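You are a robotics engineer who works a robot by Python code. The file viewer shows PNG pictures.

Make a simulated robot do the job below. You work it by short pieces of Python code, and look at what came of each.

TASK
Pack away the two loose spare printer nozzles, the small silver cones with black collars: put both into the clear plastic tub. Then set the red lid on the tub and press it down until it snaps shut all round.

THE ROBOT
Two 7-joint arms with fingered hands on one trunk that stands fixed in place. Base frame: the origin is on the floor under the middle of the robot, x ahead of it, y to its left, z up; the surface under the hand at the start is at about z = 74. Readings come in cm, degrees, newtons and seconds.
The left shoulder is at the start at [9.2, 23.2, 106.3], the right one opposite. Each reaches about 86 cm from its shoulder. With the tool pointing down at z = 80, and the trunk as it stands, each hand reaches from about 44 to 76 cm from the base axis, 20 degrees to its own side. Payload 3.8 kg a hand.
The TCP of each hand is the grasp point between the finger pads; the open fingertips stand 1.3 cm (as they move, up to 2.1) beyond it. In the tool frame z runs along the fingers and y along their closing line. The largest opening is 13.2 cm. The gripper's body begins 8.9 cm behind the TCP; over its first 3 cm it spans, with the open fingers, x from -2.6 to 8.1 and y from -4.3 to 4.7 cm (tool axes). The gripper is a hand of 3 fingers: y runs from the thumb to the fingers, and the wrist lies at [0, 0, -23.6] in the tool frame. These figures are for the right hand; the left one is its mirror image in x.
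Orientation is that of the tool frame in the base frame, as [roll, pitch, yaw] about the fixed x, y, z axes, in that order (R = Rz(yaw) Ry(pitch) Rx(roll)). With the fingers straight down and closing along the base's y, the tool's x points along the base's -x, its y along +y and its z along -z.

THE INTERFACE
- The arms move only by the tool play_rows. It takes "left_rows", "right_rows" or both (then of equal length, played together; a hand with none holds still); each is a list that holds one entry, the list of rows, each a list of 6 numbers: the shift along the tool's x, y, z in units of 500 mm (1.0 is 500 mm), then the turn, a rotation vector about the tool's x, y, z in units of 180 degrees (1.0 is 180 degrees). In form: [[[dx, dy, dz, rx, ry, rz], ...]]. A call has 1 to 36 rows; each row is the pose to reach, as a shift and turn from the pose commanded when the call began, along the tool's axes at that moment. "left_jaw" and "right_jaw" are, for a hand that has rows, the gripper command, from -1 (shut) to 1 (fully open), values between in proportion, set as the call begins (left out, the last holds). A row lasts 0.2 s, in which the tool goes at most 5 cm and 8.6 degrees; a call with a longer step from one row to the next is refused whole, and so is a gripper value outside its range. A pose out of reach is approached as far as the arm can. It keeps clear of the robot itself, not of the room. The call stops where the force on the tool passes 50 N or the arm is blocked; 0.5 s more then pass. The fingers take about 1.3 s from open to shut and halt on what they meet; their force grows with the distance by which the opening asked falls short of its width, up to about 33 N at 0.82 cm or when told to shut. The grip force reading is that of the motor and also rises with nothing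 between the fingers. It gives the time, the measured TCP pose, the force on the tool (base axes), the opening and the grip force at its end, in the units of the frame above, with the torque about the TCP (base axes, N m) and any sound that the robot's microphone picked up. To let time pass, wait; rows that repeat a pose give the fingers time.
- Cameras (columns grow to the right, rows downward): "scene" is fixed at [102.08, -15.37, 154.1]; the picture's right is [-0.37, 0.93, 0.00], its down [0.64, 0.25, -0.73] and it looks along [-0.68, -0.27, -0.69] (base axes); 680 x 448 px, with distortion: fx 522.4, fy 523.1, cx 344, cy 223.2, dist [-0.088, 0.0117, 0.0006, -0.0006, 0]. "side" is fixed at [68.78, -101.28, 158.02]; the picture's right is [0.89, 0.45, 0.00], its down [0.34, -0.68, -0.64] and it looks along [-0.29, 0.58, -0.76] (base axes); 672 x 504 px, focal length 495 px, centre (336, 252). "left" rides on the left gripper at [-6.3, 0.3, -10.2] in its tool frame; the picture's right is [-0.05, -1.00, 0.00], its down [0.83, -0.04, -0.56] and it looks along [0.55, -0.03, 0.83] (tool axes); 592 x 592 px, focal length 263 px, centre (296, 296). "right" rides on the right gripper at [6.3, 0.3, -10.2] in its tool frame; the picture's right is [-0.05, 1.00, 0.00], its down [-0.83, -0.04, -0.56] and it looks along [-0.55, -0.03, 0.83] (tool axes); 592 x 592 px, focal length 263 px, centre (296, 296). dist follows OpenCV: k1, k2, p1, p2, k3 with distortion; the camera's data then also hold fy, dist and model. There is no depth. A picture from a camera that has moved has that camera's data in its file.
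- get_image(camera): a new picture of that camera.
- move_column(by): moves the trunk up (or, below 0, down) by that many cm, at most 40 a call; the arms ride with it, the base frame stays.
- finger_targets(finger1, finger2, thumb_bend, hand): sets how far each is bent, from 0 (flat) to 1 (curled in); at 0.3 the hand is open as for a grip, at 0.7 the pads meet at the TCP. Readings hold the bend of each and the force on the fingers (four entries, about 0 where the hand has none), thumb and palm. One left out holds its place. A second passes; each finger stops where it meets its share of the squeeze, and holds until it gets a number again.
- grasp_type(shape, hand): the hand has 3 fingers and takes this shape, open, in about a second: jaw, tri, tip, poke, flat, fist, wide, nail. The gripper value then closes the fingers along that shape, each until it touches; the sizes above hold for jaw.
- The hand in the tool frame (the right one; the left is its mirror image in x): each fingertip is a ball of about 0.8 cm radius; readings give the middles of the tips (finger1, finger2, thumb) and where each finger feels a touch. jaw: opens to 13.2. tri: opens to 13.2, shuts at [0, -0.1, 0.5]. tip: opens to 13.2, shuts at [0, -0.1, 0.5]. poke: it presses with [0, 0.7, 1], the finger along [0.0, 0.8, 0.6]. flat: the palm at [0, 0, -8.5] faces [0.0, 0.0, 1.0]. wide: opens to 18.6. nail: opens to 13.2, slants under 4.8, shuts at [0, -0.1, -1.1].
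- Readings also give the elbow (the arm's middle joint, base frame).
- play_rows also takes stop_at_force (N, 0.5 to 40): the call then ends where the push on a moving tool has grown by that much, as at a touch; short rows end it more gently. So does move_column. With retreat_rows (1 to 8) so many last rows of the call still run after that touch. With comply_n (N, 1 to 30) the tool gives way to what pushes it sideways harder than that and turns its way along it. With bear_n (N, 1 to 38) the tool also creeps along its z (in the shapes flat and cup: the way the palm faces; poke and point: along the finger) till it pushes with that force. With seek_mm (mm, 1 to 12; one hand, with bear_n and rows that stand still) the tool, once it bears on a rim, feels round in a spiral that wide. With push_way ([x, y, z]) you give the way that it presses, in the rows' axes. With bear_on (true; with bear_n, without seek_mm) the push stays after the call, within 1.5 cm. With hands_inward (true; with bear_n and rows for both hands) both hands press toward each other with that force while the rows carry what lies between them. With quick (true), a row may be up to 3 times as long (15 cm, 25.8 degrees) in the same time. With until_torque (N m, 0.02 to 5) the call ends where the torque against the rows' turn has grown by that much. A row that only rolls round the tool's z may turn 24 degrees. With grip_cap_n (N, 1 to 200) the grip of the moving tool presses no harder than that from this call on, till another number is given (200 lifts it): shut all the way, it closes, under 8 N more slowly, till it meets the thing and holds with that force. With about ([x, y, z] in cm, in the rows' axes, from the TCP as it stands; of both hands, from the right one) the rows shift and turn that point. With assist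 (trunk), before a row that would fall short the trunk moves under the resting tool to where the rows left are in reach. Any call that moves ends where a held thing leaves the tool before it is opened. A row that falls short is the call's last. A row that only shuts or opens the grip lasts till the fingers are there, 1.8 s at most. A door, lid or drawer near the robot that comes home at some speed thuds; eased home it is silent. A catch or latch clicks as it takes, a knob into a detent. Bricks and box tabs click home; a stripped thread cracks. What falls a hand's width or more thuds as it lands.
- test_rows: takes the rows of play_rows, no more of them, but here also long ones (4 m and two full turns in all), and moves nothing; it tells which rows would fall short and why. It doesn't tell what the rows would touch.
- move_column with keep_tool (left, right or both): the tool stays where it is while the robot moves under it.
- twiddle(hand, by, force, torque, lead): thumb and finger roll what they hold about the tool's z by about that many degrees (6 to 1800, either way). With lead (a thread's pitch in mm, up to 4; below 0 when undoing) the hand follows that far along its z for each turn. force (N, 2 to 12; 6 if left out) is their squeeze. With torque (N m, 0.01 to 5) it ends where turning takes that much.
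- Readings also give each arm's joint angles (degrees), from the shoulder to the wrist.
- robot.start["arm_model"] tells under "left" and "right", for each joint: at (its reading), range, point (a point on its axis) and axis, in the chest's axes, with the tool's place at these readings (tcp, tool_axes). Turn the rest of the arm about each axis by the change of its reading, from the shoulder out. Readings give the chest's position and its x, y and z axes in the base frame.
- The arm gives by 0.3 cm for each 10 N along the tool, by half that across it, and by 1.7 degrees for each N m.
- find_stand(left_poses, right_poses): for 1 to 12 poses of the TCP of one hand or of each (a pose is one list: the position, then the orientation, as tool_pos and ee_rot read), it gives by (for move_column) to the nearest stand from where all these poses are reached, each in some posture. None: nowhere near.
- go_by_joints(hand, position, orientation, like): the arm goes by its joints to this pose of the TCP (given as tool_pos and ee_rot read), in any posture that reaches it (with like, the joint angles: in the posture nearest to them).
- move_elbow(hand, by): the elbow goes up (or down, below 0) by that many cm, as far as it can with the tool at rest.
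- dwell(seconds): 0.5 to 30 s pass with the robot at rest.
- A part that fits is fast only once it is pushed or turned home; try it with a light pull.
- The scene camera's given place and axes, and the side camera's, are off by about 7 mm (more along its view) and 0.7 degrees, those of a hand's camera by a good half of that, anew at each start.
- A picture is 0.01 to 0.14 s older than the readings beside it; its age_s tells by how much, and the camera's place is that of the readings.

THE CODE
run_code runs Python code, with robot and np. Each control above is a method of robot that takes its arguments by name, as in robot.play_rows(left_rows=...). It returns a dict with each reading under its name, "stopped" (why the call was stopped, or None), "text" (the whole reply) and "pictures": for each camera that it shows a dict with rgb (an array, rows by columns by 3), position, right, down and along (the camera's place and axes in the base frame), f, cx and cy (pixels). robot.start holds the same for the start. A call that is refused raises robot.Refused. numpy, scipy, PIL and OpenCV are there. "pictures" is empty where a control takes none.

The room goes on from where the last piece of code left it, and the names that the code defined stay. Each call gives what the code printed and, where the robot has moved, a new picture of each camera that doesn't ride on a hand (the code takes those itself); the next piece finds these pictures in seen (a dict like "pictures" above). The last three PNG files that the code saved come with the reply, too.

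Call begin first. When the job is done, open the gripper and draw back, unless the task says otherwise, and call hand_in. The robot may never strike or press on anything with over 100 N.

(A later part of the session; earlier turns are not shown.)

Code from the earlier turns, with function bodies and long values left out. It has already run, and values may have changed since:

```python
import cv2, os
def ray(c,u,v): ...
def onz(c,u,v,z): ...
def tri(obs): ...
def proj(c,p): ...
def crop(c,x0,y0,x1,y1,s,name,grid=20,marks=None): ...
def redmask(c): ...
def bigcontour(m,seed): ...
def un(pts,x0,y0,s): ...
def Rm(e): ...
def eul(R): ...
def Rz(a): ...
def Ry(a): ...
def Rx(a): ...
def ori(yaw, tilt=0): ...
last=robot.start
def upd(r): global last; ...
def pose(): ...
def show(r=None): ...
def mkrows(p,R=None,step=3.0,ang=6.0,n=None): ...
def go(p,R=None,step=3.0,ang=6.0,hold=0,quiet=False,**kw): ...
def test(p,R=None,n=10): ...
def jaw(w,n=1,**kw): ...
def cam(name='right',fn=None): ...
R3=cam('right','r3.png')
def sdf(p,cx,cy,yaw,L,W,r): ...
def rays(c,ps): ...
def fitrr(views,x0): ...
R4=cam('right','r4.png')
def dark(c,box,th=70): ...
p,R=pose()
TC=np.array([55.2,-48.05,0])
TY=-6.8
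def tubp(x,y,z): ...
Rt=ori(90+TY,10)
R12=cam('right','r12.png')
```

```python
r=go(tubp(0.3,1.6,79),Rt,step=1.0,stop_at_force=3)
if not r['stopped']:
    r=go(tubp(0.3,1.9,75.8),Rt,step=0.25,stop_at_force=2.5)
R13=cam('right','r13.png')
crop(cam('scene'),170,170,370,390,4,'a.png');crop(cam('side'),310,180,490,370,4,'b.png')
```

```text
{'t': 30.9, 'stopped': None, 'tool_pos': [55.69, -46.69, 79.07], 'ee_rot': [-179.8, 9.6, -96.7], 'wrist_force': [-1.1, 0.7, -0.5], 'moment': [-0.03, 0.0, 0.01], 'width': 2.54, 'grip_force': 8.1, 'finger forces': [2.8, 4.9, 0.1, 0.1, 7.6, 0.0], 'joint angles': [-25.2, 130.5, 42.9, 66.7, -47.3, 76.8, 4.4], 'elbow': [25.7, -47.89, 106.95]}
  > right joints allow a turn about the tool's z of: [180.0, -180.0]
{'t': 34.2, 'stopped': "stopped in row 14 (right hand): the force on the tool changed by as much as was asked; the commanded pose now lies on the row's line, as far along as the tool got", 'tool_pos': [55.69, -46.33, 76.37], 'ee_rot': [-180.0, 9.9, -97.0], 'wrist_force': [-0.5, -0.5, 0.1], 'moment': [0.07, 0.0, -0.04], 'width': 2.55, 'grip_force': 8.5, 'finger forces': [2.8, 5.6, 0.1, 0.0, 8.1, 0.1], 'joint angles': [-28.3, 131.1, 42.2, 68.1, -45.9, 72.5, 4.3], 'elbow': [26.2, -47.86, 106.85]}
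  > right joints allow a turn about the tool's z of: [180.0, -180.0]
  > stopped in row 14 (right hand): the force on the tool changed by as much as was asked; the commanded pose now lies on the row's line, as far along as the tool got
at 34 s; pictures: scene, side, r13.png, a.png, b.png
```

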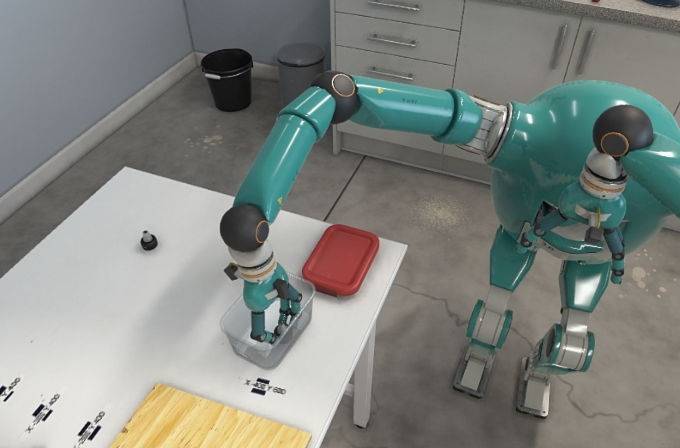

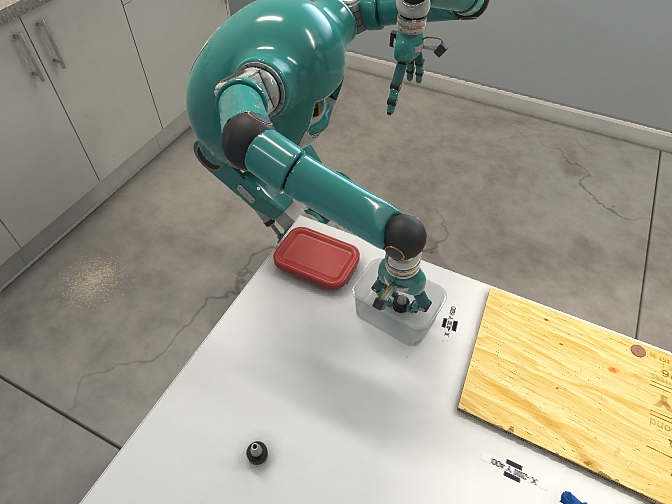

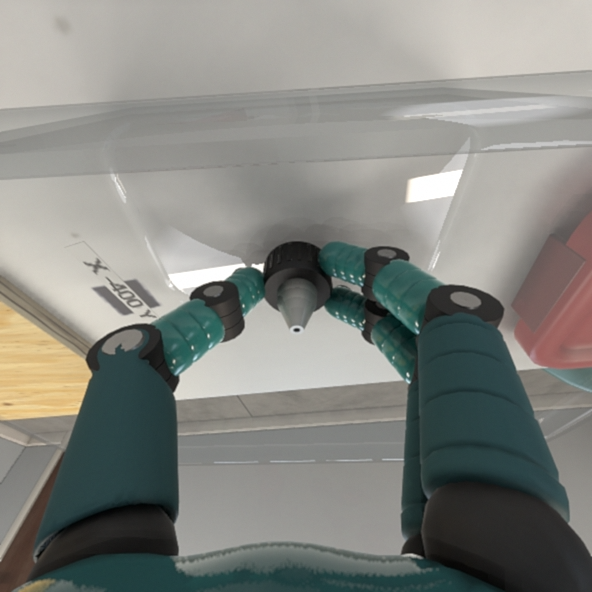

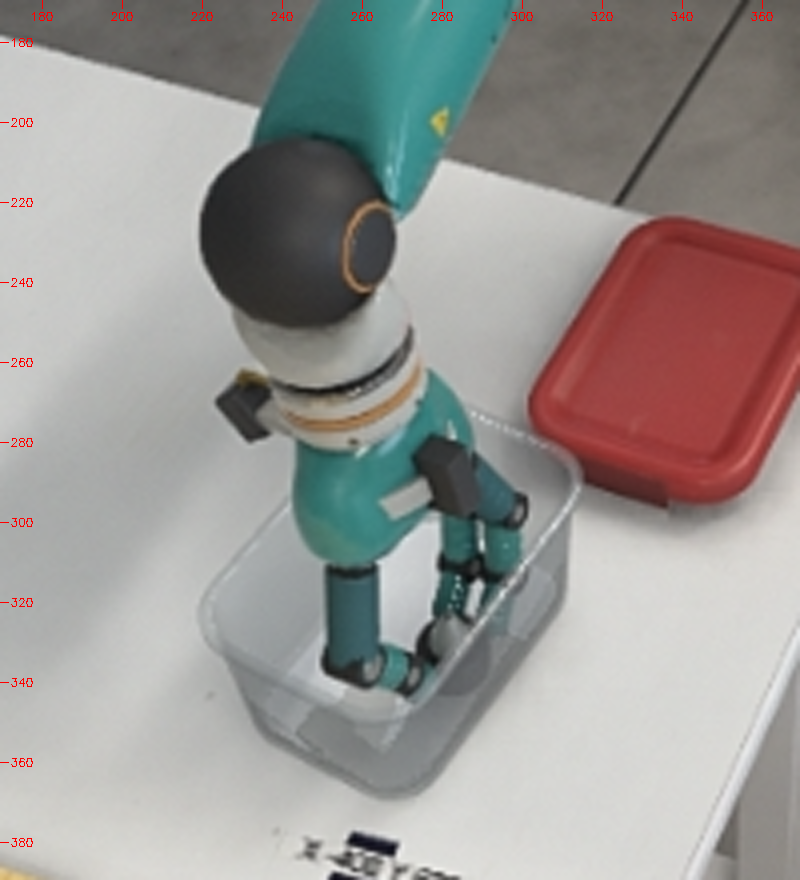

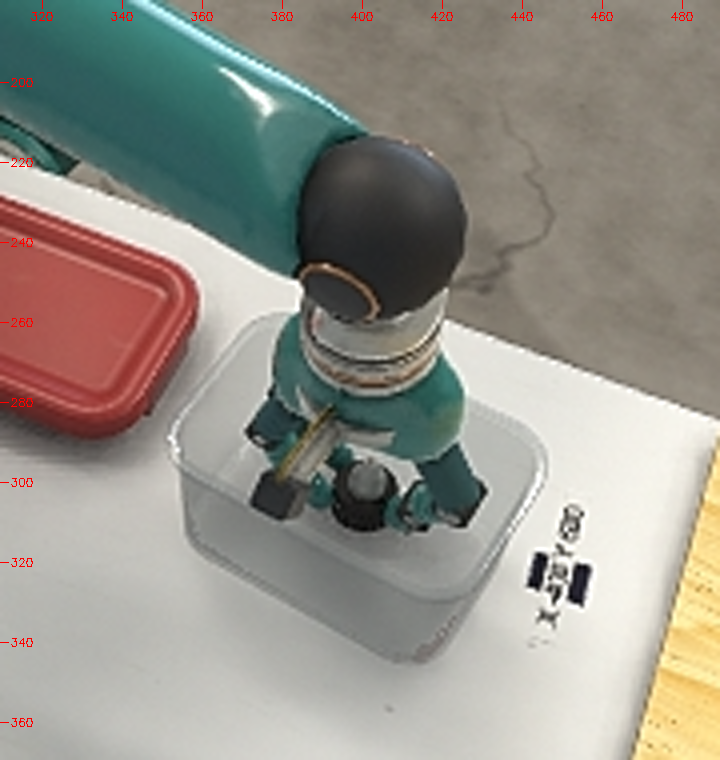

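```python
jaw(4.3)
R14=cam('right','r14.png')
r=go(tubp(0.3,1.0,88),Rt,step=1.0,stop_at_force=4)
R15=cam('right','r15.png')
```

```text
{'t': 35.4, 'stopped': None, 'tool_pos': [55.69, -46.34, 76.34], 'ee_rot': [-180.0, 9.8, -97.0], 'wrist_force': [0.3, 1.0, 0.1], 'moment': [0.0, 0.01, -0.01], 'width': 4.36, 'grip_force': 0.1, 'finger forces': [0.0, 0.0, 0.0, 0.1, 0.1, 0.0], 'joint angles': [-28.3, 131.1, 42.2, 68.1, -45.9, 72.5, 4.3], 'elbow': [26.2, -47.86, 106.85]}
  > right joints allow a turn about the tool's z of: [180.0, -180.0]
{'t': 40.6, 'stopped': None, 'tool_pos': [55.69, -47.02, 87.98], 'ee_rot': [180.0, 10.2, -97.0], 'wrist_force': [0.5, -0.4, 0.5], 'moment': [0.02, 0.01, -0.02], 'width': 4.37, 'grip_force': 0.0, 'finger forces': [0.0, 0.1, 0.0, 0.0, 0.0, 0.1], 'joint angles': [-15.9, 132.7, 42.0, 58.1, -46.2, 90.0, 3.4], 'elbow': [25.8, -47.16, 109.22]}
  > right joints allow a turn about the tool's z of: [180.0, -180.0]
at 41 s; pictures: scene, side, r14.png, r15.png
```

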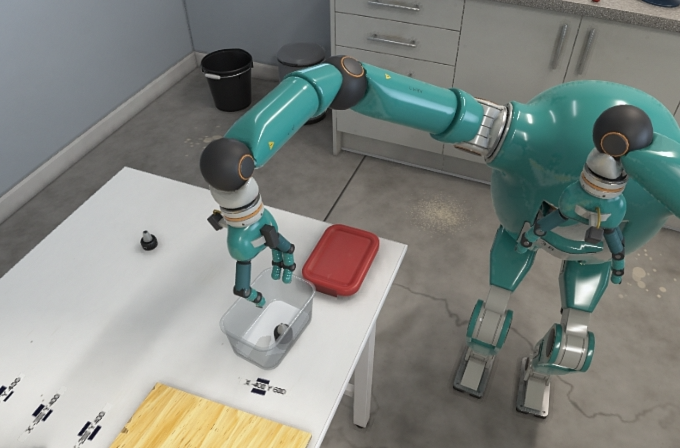

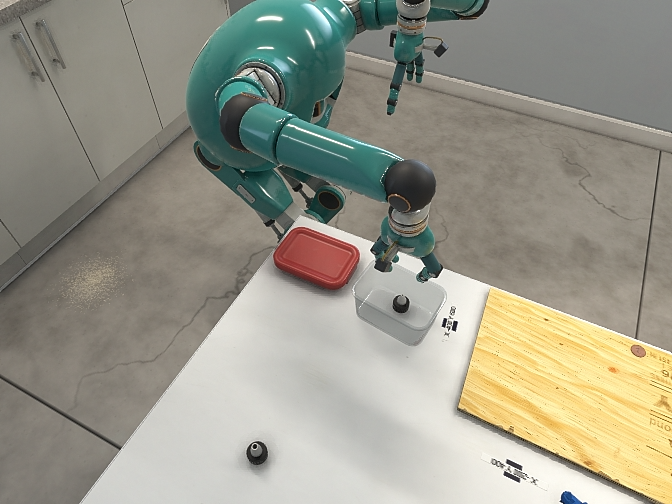

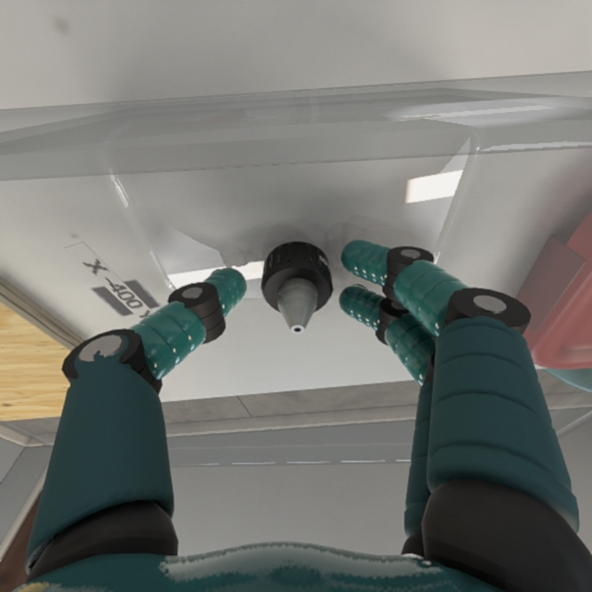

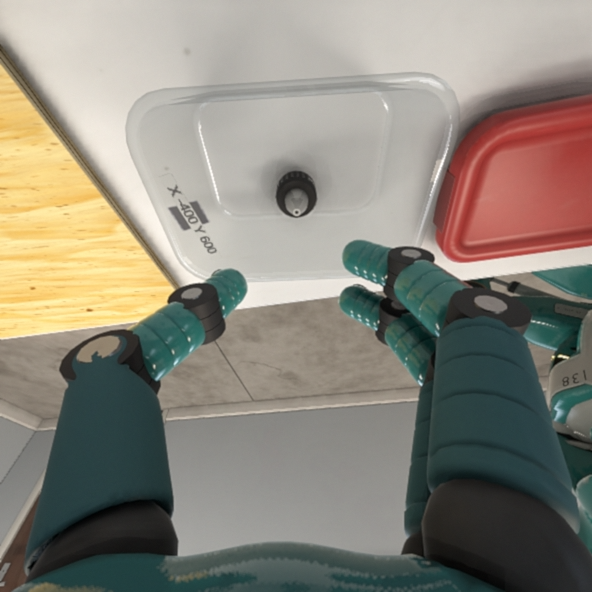

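```python
go([52,-58,91],ori(15,5),right_jaw=0.0,quiet=True)
go([45,-76,87],ori(-58,25))
N1=np.array([45.25,-82.95])
for t in (16,19,22,25):
    print(t);test([*N1,75.9],ori(-60,t))
go([44.9,-82.3,81.5],ori(-60,26),step=2)
upd(robot.dwell(seconds=1.5))
R16=cam('right','r16.png')
crop(R16,220,160,380,290,6,'a.png',10)
```

```text
{'t': 46.5, 'stopped': None, 'tool_pos': [44.97, -76.15, 86.96], 'ee_rot': [179.8, 25.1, 121.7], 'wrist_force': [0.6, 0.9, -0.1], 'moment': [0.01, 0.02, -0.01], 'width': 6.47, 'grip_force': 0.2, 'finger forces': [0.0, 0.0, 0.0, 0.0, 0.1, 0.0], 'joint angles': [14.1, 95.9, 44.1, 65.9, -111.7, 92.0, 126.2], 'elbow': [14.19, -55.99, 97.42]}
  > right joints allow a turn about the tool's z of: [50.0, -300.0]
16
every row is in reach
right fingertips at the last pose, as now bent (base frame): [[48.2, -80.0, 75.1], [49.4, -81.9, 75.7], [41.7, -85.0, 75.6]]
19
every row is in reach
right fingertips at the last pose, as now bent (base frame): [[48.2, -80.0, 75.0], [49.4, -81.9, 75.8], [41.7, -85.0, 75.6]]
22
every row is in reach
right fingertips at the last pose, as now bent (base frame): [[48.2, -80.1, 75.0], [49.4, -81.9, 75.9], [41.8, -85.0, 75.6]]
25
every row is in reach
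right fingertips at the last pose, as now bent (base frame): [[48.2, -80.1, 74.9], [49.4, -81.9, 76.0], [41.8, -85.1, 75.6]]
{'t': 47.9, 'stopped': None, 'tool_pos': [44.85, -82.21, 81.5], 'ee_rot': [-179.8, 25.6, 120.2], 'wrist_force': [-0.2, 0.9, 0.3], 'moment': [-0.03, -0.03, 0.02], 'width': 6.47, 'grip_force': 0.1, 'finger forces': [0.1, 0.1, 0.0, 0.0, 0.0, 0.2], 'joint angles': [22.1, 100.3, 18.1, 49.7, -99.7, 75.5, 119.2], 'elbow': [16.5, -55.4, 98.39]}
  > right joints allow a turn about the tool's z of: [50.0, -290.0]
at 49 s; pictures: scene, side, r16.png, a.png
```

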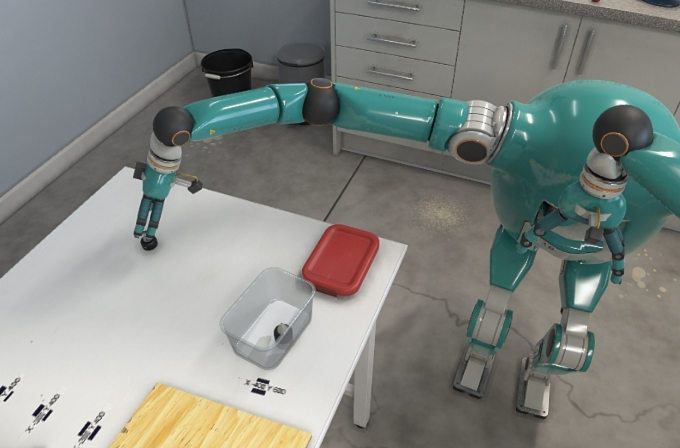

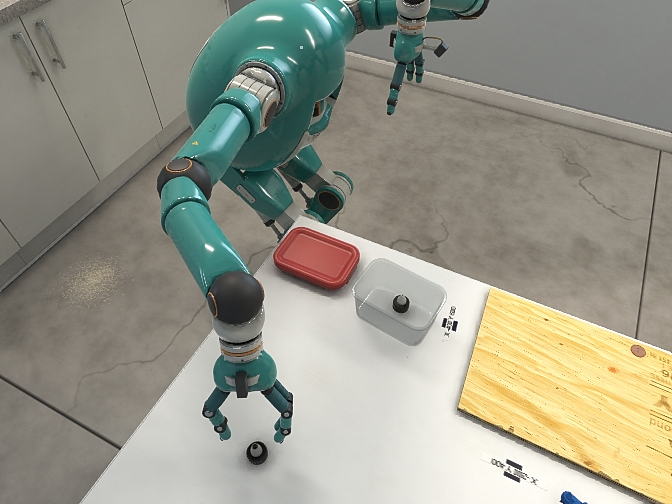

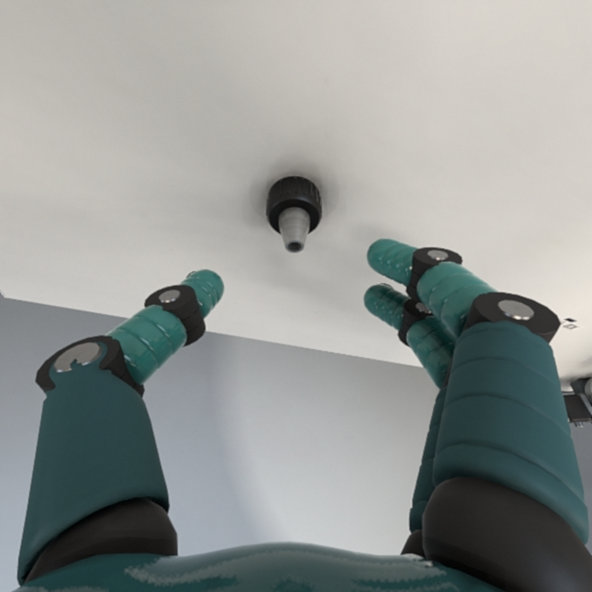

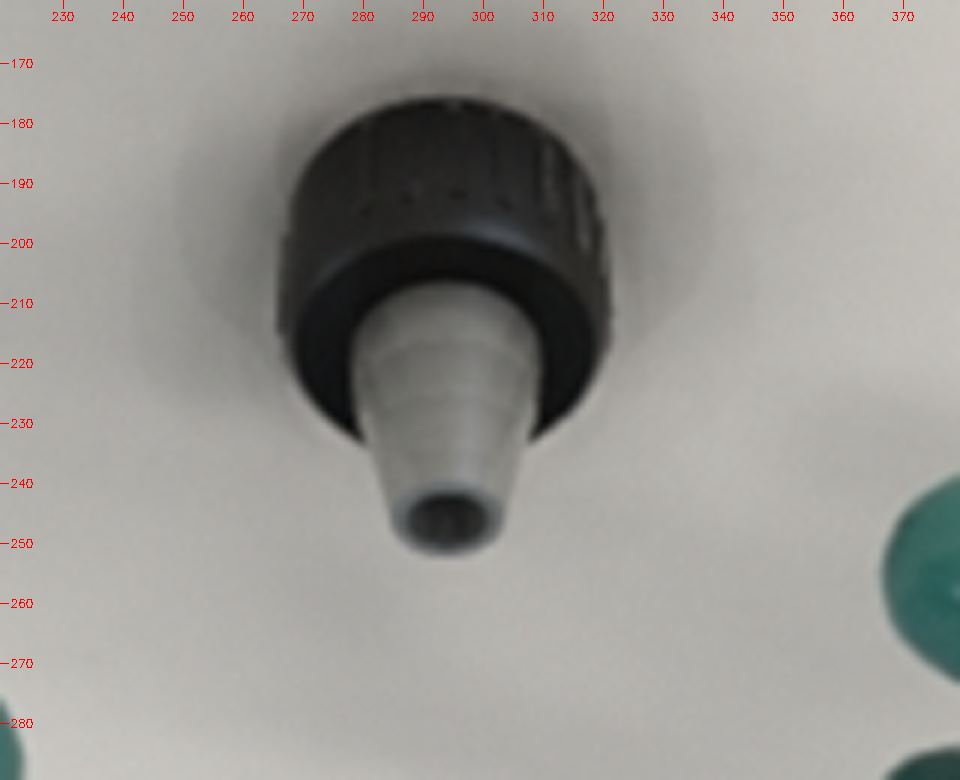

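```python
t1=onz(R16,294,246,78.3);print(t1)
N1=t1[:2]-0.25*np.array([np.cos(np.radians(-60)),np.sin(np.radians(-60))])
Rg=ori(-60,18)
pg=np.array([*N1,75.55])-0.46*Rg[:,2];print(pg)
go(pg+[0,0,2.0],Rg,step=1.5,ang=3)
go(pg,Rg,step=0.4,stop_at_force=3)
R17=cam('right','r17.png')
```

```text
[ 45.21308984 -83.0903176   78.3       ]
[ 45.01701594 -82.75070763  75.987486  ]
{'t': 50.3, 'stopped': None, 'tool_pos': [45.12, -82.69, 78.07], 'ee_rot': [-179.9, 18.0, 120.1], 'wrist_force': [0.0, 0.0, -0.1], 'moment': [-0.02, -0.01, 0.01], 'width': 6.47, 'grip_force': 0.1, 'finger forces': [0.0, 0.0, 0.1, 0.1, 0.0, 0.1], 'joint angles': [65.3, 93.1, -11.3, 30.4, -108.7, 82.4, 106.1], 'elbow': [22.16, -54.03, 96.33]}
  > right joints allow a turn about the tool's z of: [60.0, -280.0]
{'t': 51.9, 'stopped': None, 'tool_pos': [44.85, -82.94, 76.02], 'ee_rot': [-179.8, 18.0, 120.1], 'wrist_force': [-0.1, -1.5, -0.5], 'moment': [0.01, 0.04, -0.02], 'width': 6.47, 'grip_force': 0.0, 'finger forces': [0.0, 0.0, 0.0, 0.0, 0.1, 0.0], 'joint angles': [60.5, 92.3, -10.0, 31.3, -106.6, 79.9, 106.9], 'elbow': [21.67, -54.2, 95.49]}
  > right joints allow a turn about the tool's z of: [60.0, -280.0]
at 52 s; pictures: scene, side, r17.png
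```

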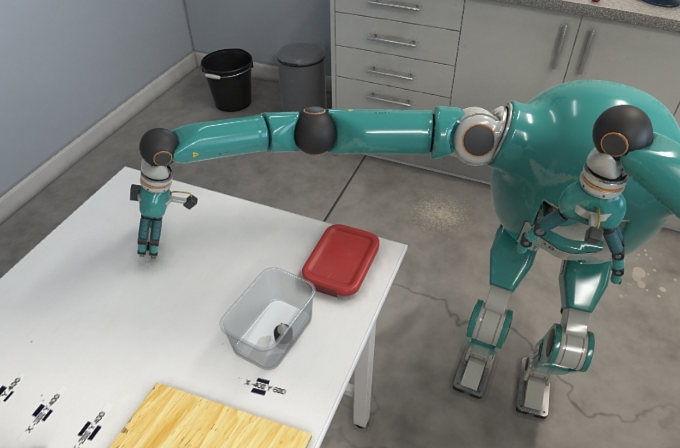

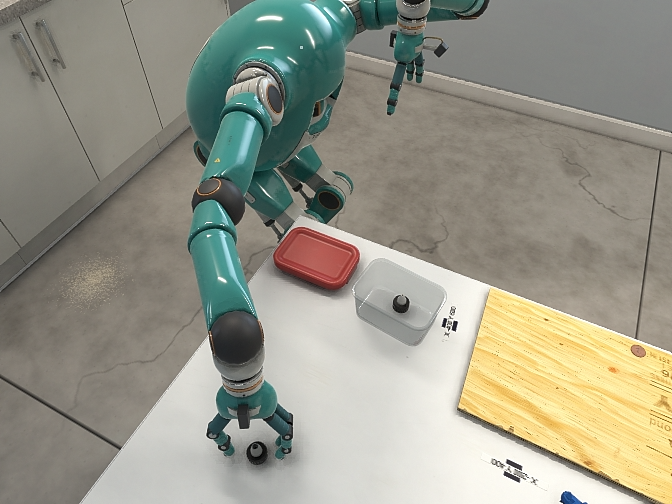

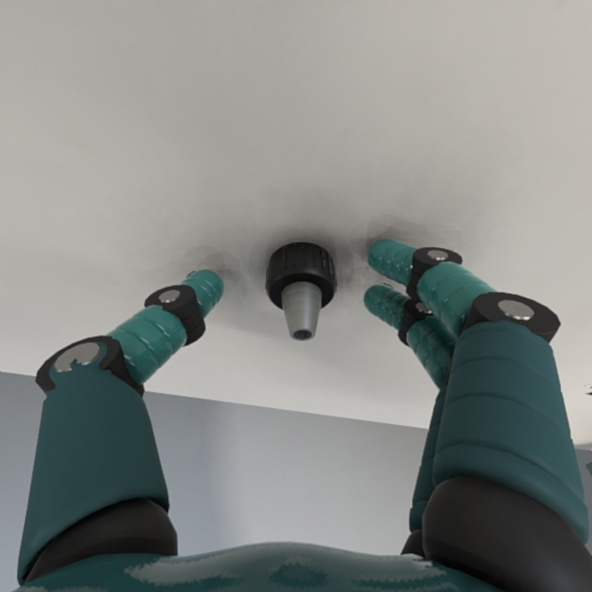

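```python
p,R=pose()
go(p+0.25*R[:,1],R,quiet=True)
jaw(0,grip_cap_n=8)
p,R=pose()
go(p+[-0.5,0.9,3],R,step=0.8)
R18=cam('right','r18.png')
```

```text
{'t': 54.5, 'stopped': None, 'tool_pos': [45.03, -82.91, 76.04], 'ee_rot': [-179.7, 18.1, 120.2], 'wrist_force': [-0.1, 0.0, 1.0], 'moment': [-0.01, 0.02, -0.01], 'width': 2.69, 'grip_force': 5.4, 'finger forces': [0.8, 0.4, 0.0, 0.0, 1.1, 0.1], 'joint angles': [61.3, 92.1, -10.4, 31.2, -107.0, 80.0, 106.9], 'elbow': [22.17, -54.36, 95.24]}
  > right joints allow a turn about the tool's z of: [60.0, -280.0]
{'t': 55.8, 'stopped': None, 'tool_pos': [44.73, -81.82, 79.02], 'ee_rot': [-179.7, 18.1, 120.2], 'wrist_force': [-0.8, 0.6, 1.4], 'moment': [0.04, 0.0, -0.01], 'width': 2.52, 'grip_force': 7.5, 'finger forces': [1.9, 4.2, 0.0, 0.0, 6.2, 0.0], 'joint angles': [54.3, 96.4, -7.2, 37.8, -102.5, 82.3, 111.0], 'elbow': [20.19, -54.81, 96.96]}
  > right joints allow a turn about the tool's z of: [60.0, -280.0]
at 56 s; pictures: scene, side, r18.png
```

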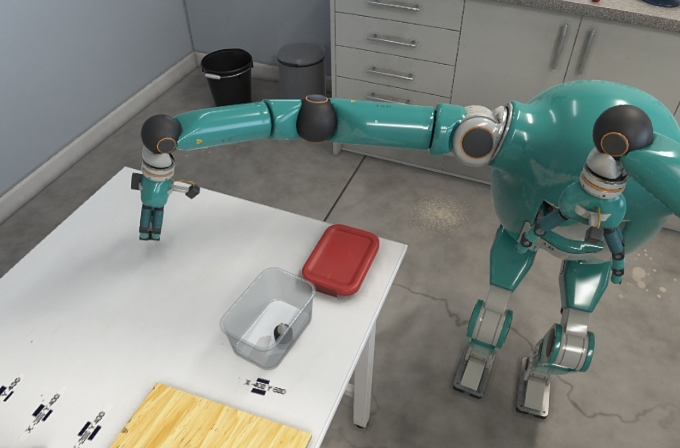

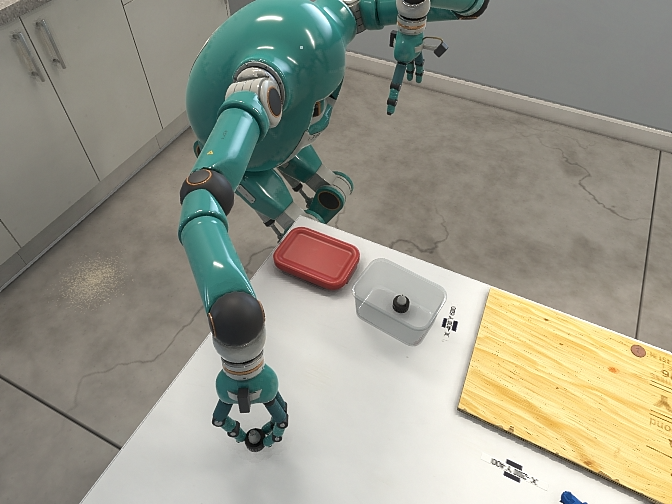

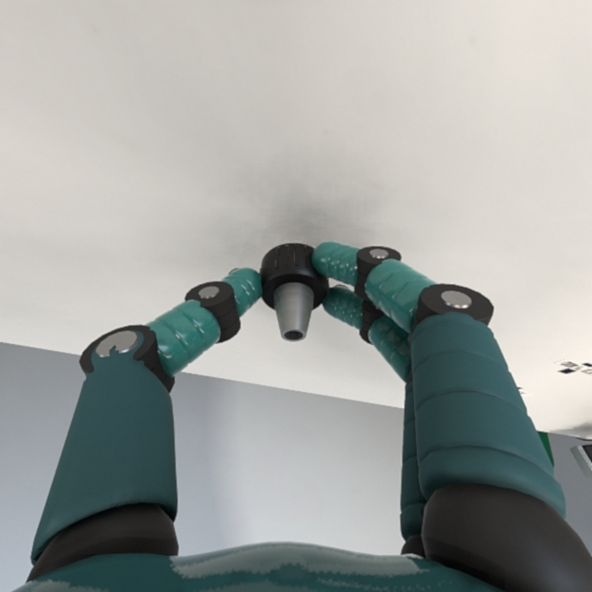

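```python
q=onz(R15,296.5,212,78.5);print('first in tub frame',Rz(-TY)@(q-TC))
go([46,-72,89],ori(-50,18),step=2.5,quiet=True)
go([52,-57,90],ori(15,4),step=2.5,quiet=True)
Rt=ori(90+TY,2)
go(tubp(-0.4,-1.7,87),Rt,step=2.5)
R19=cam('right','r19.png')
```

```text
first in tub frame [ 0.31599206  2.13970479 78.5       ]
{'t': 63.4, 'stopped': None, 'tool_pos': [54.66, -49.83, 86.96], 'ee_rot': [179.8, 1.9, -96.9], 'wrist_force': [-0.5, -0.1, -0.7], 'moment': [0.01, -0.02, -0.04], 'width': 2.5, 'grip_force': 8.2, 'finger forces': [2.2, 4.6, 0.1, 0.0, 6.9, 0.1], 'joint angles': [-11.7, 132.4, 36.4, 62.1, -52.9, 88.1, 4.7], 'elbow': [24.82, -46.87, 110.01]}
  > right joints allow a turn about the tool's z of: [180.0, -180.0]
at 63 s; pictures: scene, side, r19.png
```

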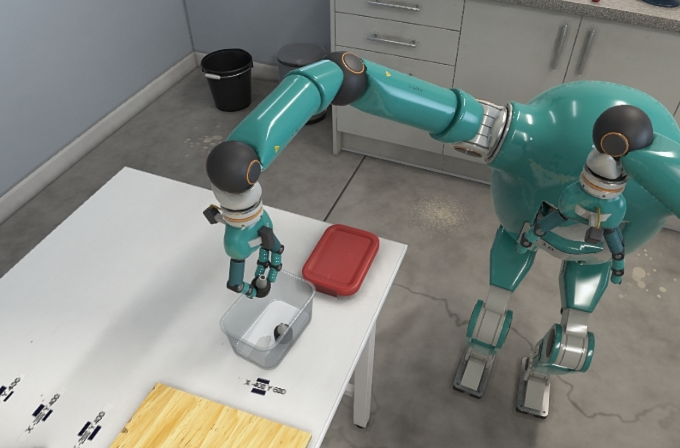

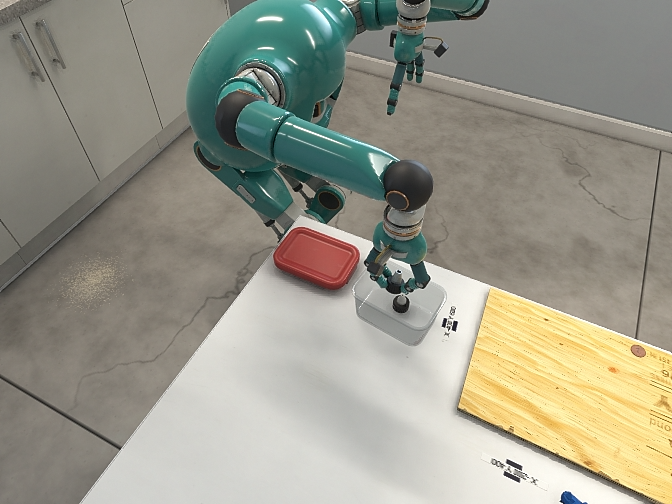

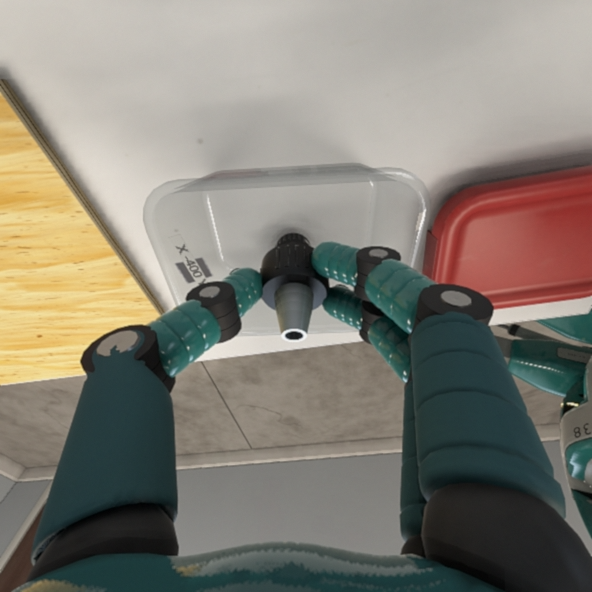

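```python
r=go(tubp(-0.4,-1.7,79),Rt,step=1.0,stop_at_force=3)
if not r['stopped']:
    r=go(tubp(-0.4,-1.7,75.9),Rt,step=0.25,stop_at_force=2.5)
R20=cam('right','r20.png')
crop(cam('scene'),170,170,370,390,4,'a.png');crop(cam('side'),310,180,490,370,4,'b.png')
```

```text
{'t': 67.1, 'stopped': None, 'tool_pos': [54.73, -49.71, 78.96], 'ee_rot': [-179.6, 2.2, -97.0], 'wrist_force': [0.0, -0.5, 0.4], 'moment': [0.01, -0.01, 0.01], 'width': 2.5, 'grip_force': 7.7, 'finger forces': [1.8, 5.2, 0.0, 0.0, 6.9, 0.0], 'joint angles': [-18.6, 130.9, 34.3, 69.3, -52.1, 75.4, 6.2], 'elbow': [25.14, -47.96, 107.93]}
  > right joints allow a turn about the tool's z of: [180.0, -180.0]
{'t': 70.1, 'stopped': "stopped in row 13 (right hand): the force on the tool changed by as much as was asked; the commanded pose now lies on the row's line, as far along as the tool got", 'tool_pos': [54.75, -49.78, 76.63], 'ee_rot': [179.9, 2.0, -96.6], 'wrist_force': [0.4, 0.0, -1.1], 'moment': [0.01, -0.03, 0.01], 'width': 2.55, 'grip_force': 7.9, 'finger forces': [1.8, 5.8, 0.0, 0.0, 7.1, 0.1], 'joint angles': [-22.9, 130.8, 36.1, 69.8, -52.5, 72.9, 5.9], 'elbow': [25.59, -48.04, 107.25]}
  > right joints allow a turn about the tool's z of: [180.0, -180.0]
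  > stopped in row 13 (right hand): the force on the tool changed by as much as was asked; the commanded pose now lies on the row's line, as far along as the tool got
at 70 s; pictures: scene, side, r20.png, a.png, b.png
```

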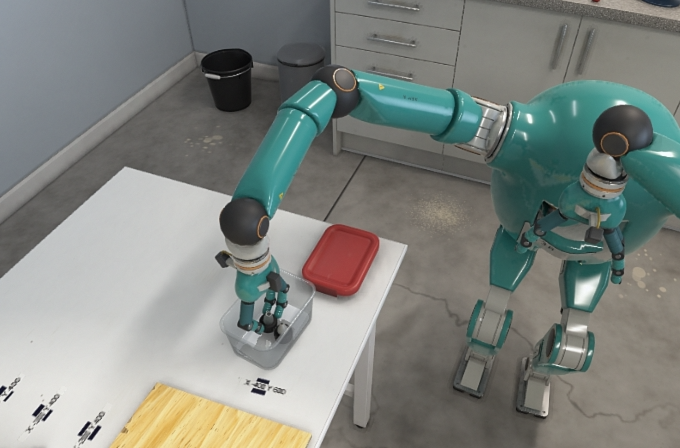

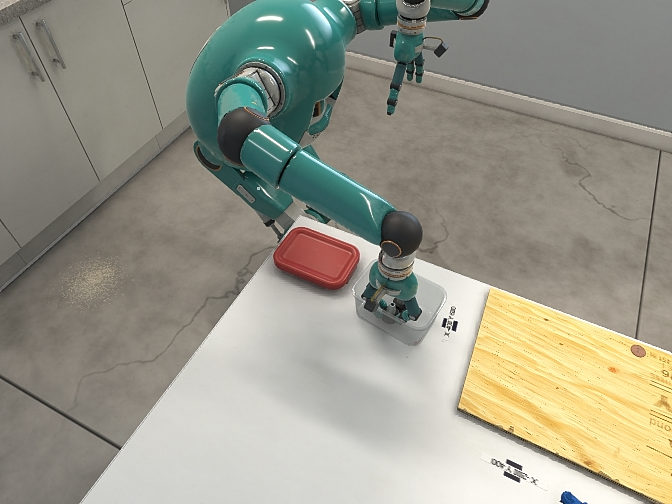

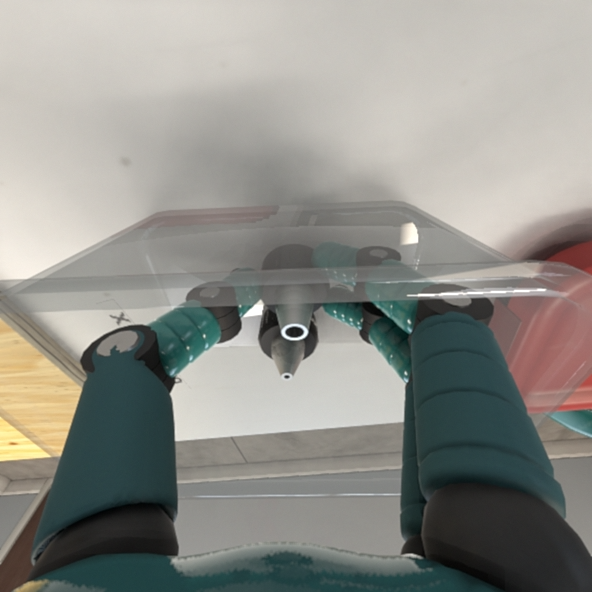

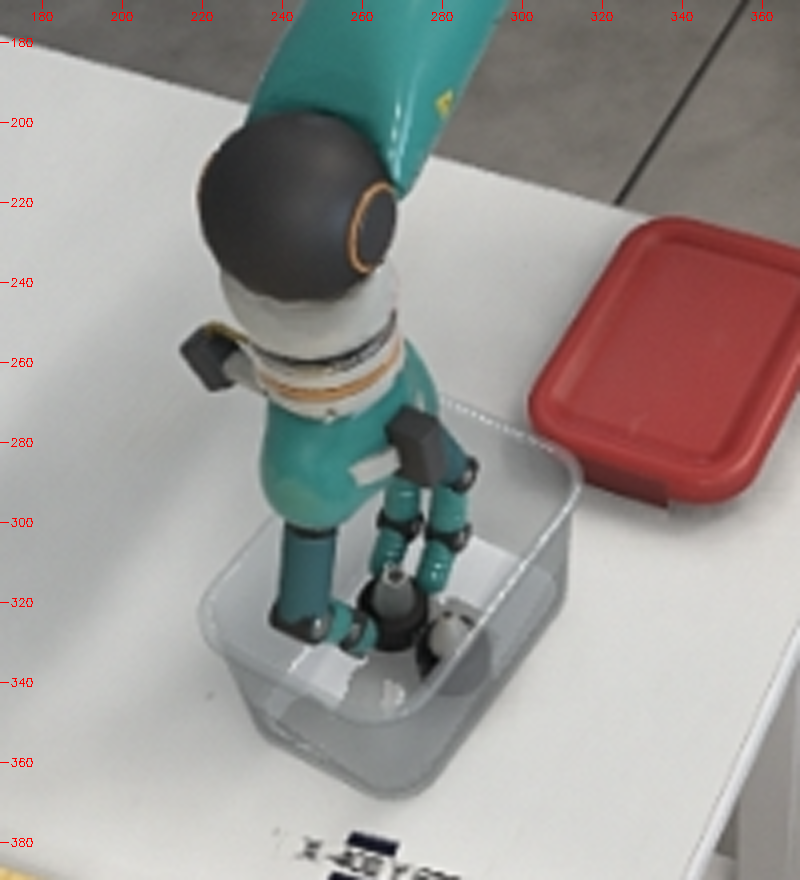

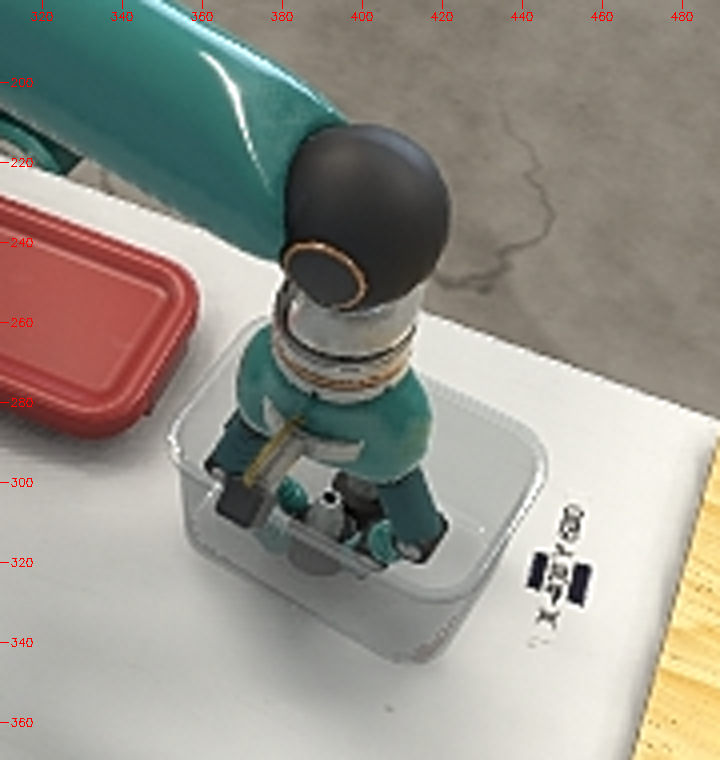

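```python
jaw(4.3)
r=go(tubp(-0.3,-1.6,88),Rt,step=1.0,stop_at_force=4)
R21=cam('right','r21.png')
```

```text
{'t': 71.3, 'stopped': None, 'tool_pos': [54.72, -49.75, 76.7], 'ee_rot': [179.9, 2.0, -96.6], 'wrist_force': [-0.6, 0.1, -0.3], 'moment': [-0.02, 0.02, 0.01], 'width': 4.26, 'grip_force': 0.0, 'finger forces': [0.1, 0.0, 0.0, 0.0, 0.1, 0.0], 'joint angles': [-23.0, 131.0, 36.2, 69.6, -52.4, 72.9, 5.8], 'elbow': [25.73, -48.2, 107.29]}
  > right joints allow a turn about the tool's z of: [180.0, -180.0]
{'t': 76.3, 'stopped': None, 'tool_pos': [54.71, -49.46, 87.88], 'ee_rot': [-180.0, 1.9, -97.0], 'wrist_force': [0.6, 0.4, 0.6], 'moment': [0.02, -0.03, 0.0], 'width': 4.22, 'grip_force': 0.1, 'finger forces': [0.0, 0.1, 0.0, 0.1, 0.0, 0.0], 'joint angles': [-10.7, 132.9, 36.0, 61.9, -52.6, 89.0, 5.0], 'elbow': [25.16, -47.0, 110.56]}
  > right joints allow a turn about the tool's z of: [180.0, -180.0]
at 76 s; pictures: scene, side, r21.png
```

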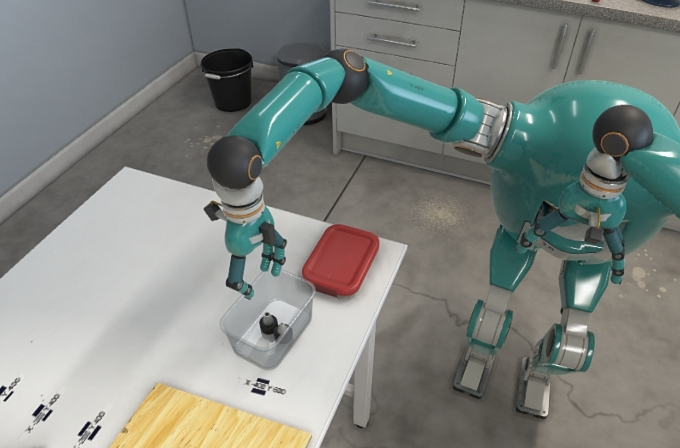

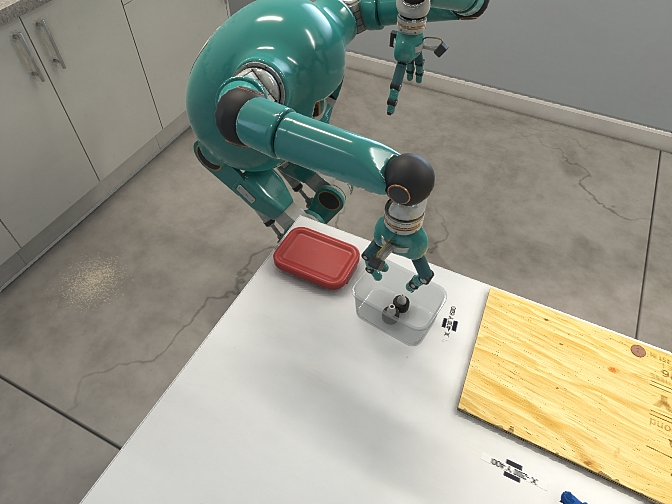

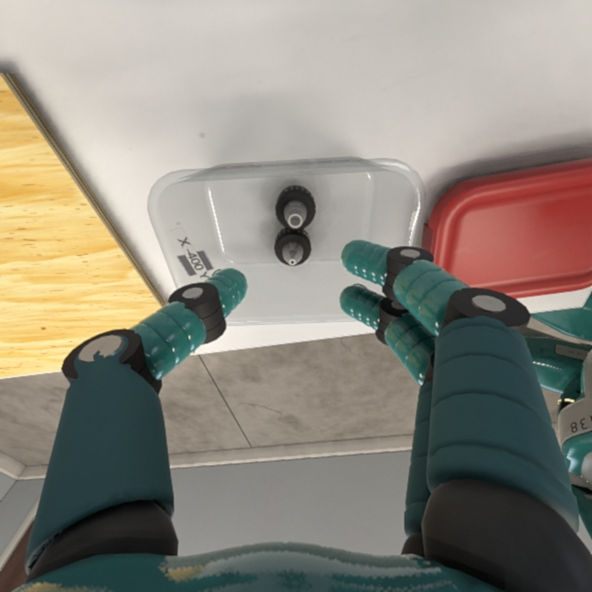

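```python
V={}
go([54,-52,93],ori(83,0),right_jaw=1.0,quiet=True);upd(robot.dwell(seconds=0.5));V['a']=cam('right','va.png')
go([40,-48,92],ori(90,0),quiet=True);upd(robot.dwell(seconds=0.5));V['b']=cam('right','vb.png')
go([35,-43,90],ori(45,0));upd(robot.dwell(seconds=0.5));V['c']=cam('right')
go([33,-43,88],ori(0,0));upd(robot.dwell(seconds=0.5));V['d']=cam('right','vd.png')
```

```text
{'t': 81.9, 'stopped': None, 'tool_pos': [34.89, -43.02, 89.9], 'ee_rot': [-179.6, 0.2, -135.1], 'wrist_force': [0.2, -0.1, -0.6], 'moment': [-0.05, 0.0, 0.02], 'width': 13.04, 'grip_force': 0.0, 'finger forces': [0.0, 0.1, 0.1, 0.0, 0.1, 0.0], 'joint angles': [-10.4, 96.7, 77.2, 116.0, -68.9, 114.5, 80.0], 'elbow': [11.37, -55.89, 100.04]}
  > right joints allow a turn about the tool's z of: [90.0, -250.0]
{'t': 84.5, 'stopped': None, 'tool_pos': [33.32, -42.96, 88.08], 'ee_rot': [179.8, -0.2, 180.0], 'wrist_force': [-0.6, 0.1, -0.2], 'moment': [-0.03, -0.04, -0.01], 'width': 13.04, 'grip_force': 0.0, 'finger forces': [0.0, 0.0, 0.0, 0.1, 0.0, 0.0], 'joint angles': [-14.0, 92.9, 78.3, 120.7, -69.3, 112.8, 125.3], 'elbow': [9.45, -56.16, 99.45]}
  > right joints allow a turn about the tool's z of: [50.0, -290.0]
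at 85 s; pictures: scene, side, va.png, vb.png, vd.png
```

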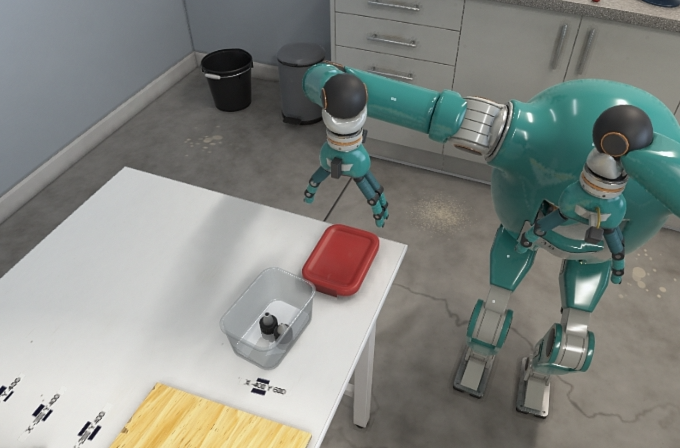

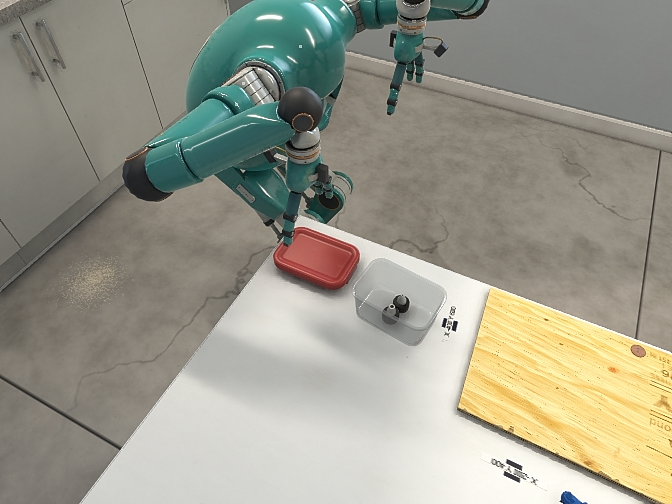

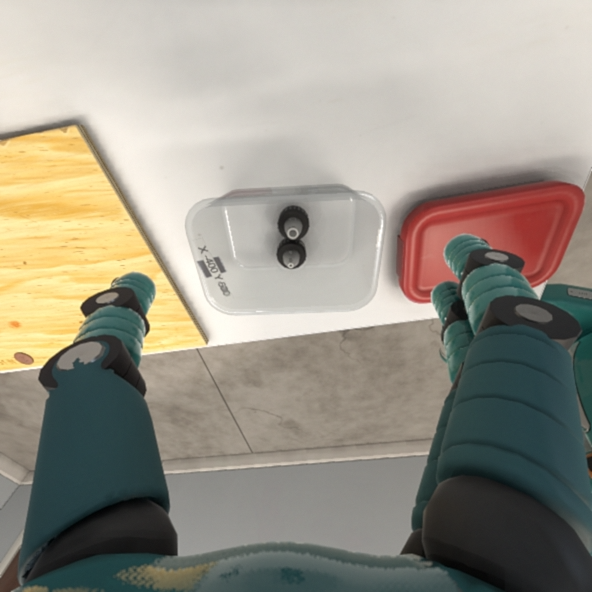

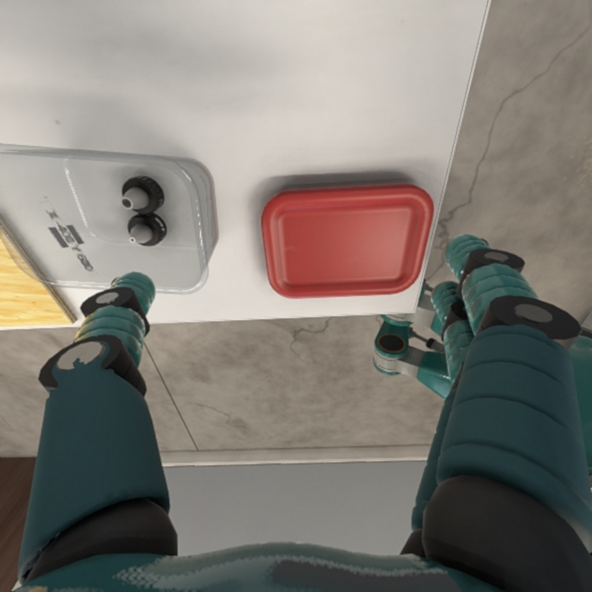

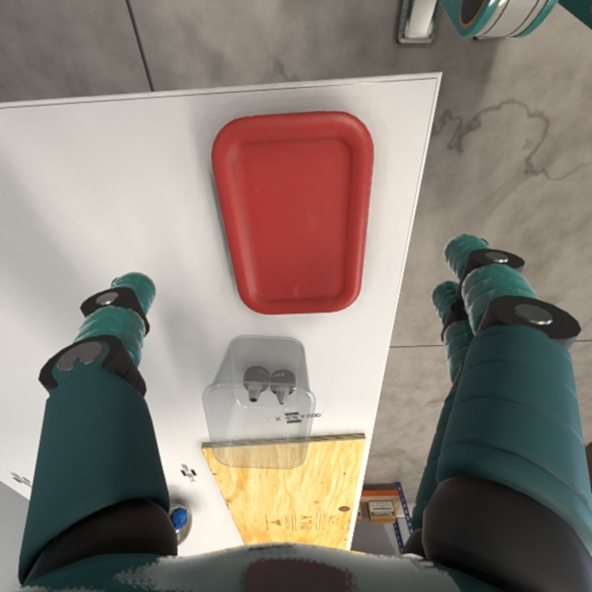

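```python
crop(V['a'],170,150,430,330,5,'a.png',10)
crop(R15,110,40,480,300,3,'b.png',20)
crop(V['d'],180,60,460,480,3,'c.png',20)
def blob(c,u,v,r=6):
    g=cv2.GaussianBlur(c['rgb'].astype(np.float32).mean(2),(0,0),1.0)
    u,v=int(round(u)),int(round(v))
    w=g[v-r:v+r+1,u-r:u+r+1];d=np.median(w)-w;d=np.clip(d-0.4*d.max(),0,None)
    ys,xs=np.mgrid[-r:r+1,-r:r+1]
    return (u+(d*xs).sum()/d.sum(),v+(d*ys).sum()/d.sum())
spot=[(R3,241,253,4),(R12,185,52,7),(R13,62,23,14),(R15,186,50,7),(R19,200,141,7),(R20,125,161,10),(R21,202,134,7),(V['a'],221,168,6),(V['b'],57,122,6),(R4,577,68,8)]
spot=[(c,*blob(c,u,v,r)) for c,u,v,r in spot]
print(np.round([s[1:] for s in spot],1));print(tri(spot))
```

```text
[[241.5 252.1]
 [185.1  52.8]
 [ 62.6  24.9]
 [186.9  51.2]
 [200.  140.8]
 [125.5 161.3]
 [202.1 134.6]
 [221.5 167.2]
 [ 57.3 121.6]
 [576.5  67.7]]
(array([ 60.89910223, -55.65177295,  74.35309996]), [0.24, 0.2, 0.11, 0.13, 0.14, 0.12, 0.04, 0.05, 0.09, 0.28])
at 85 s; pictures: a.png, b.png, c.png
```

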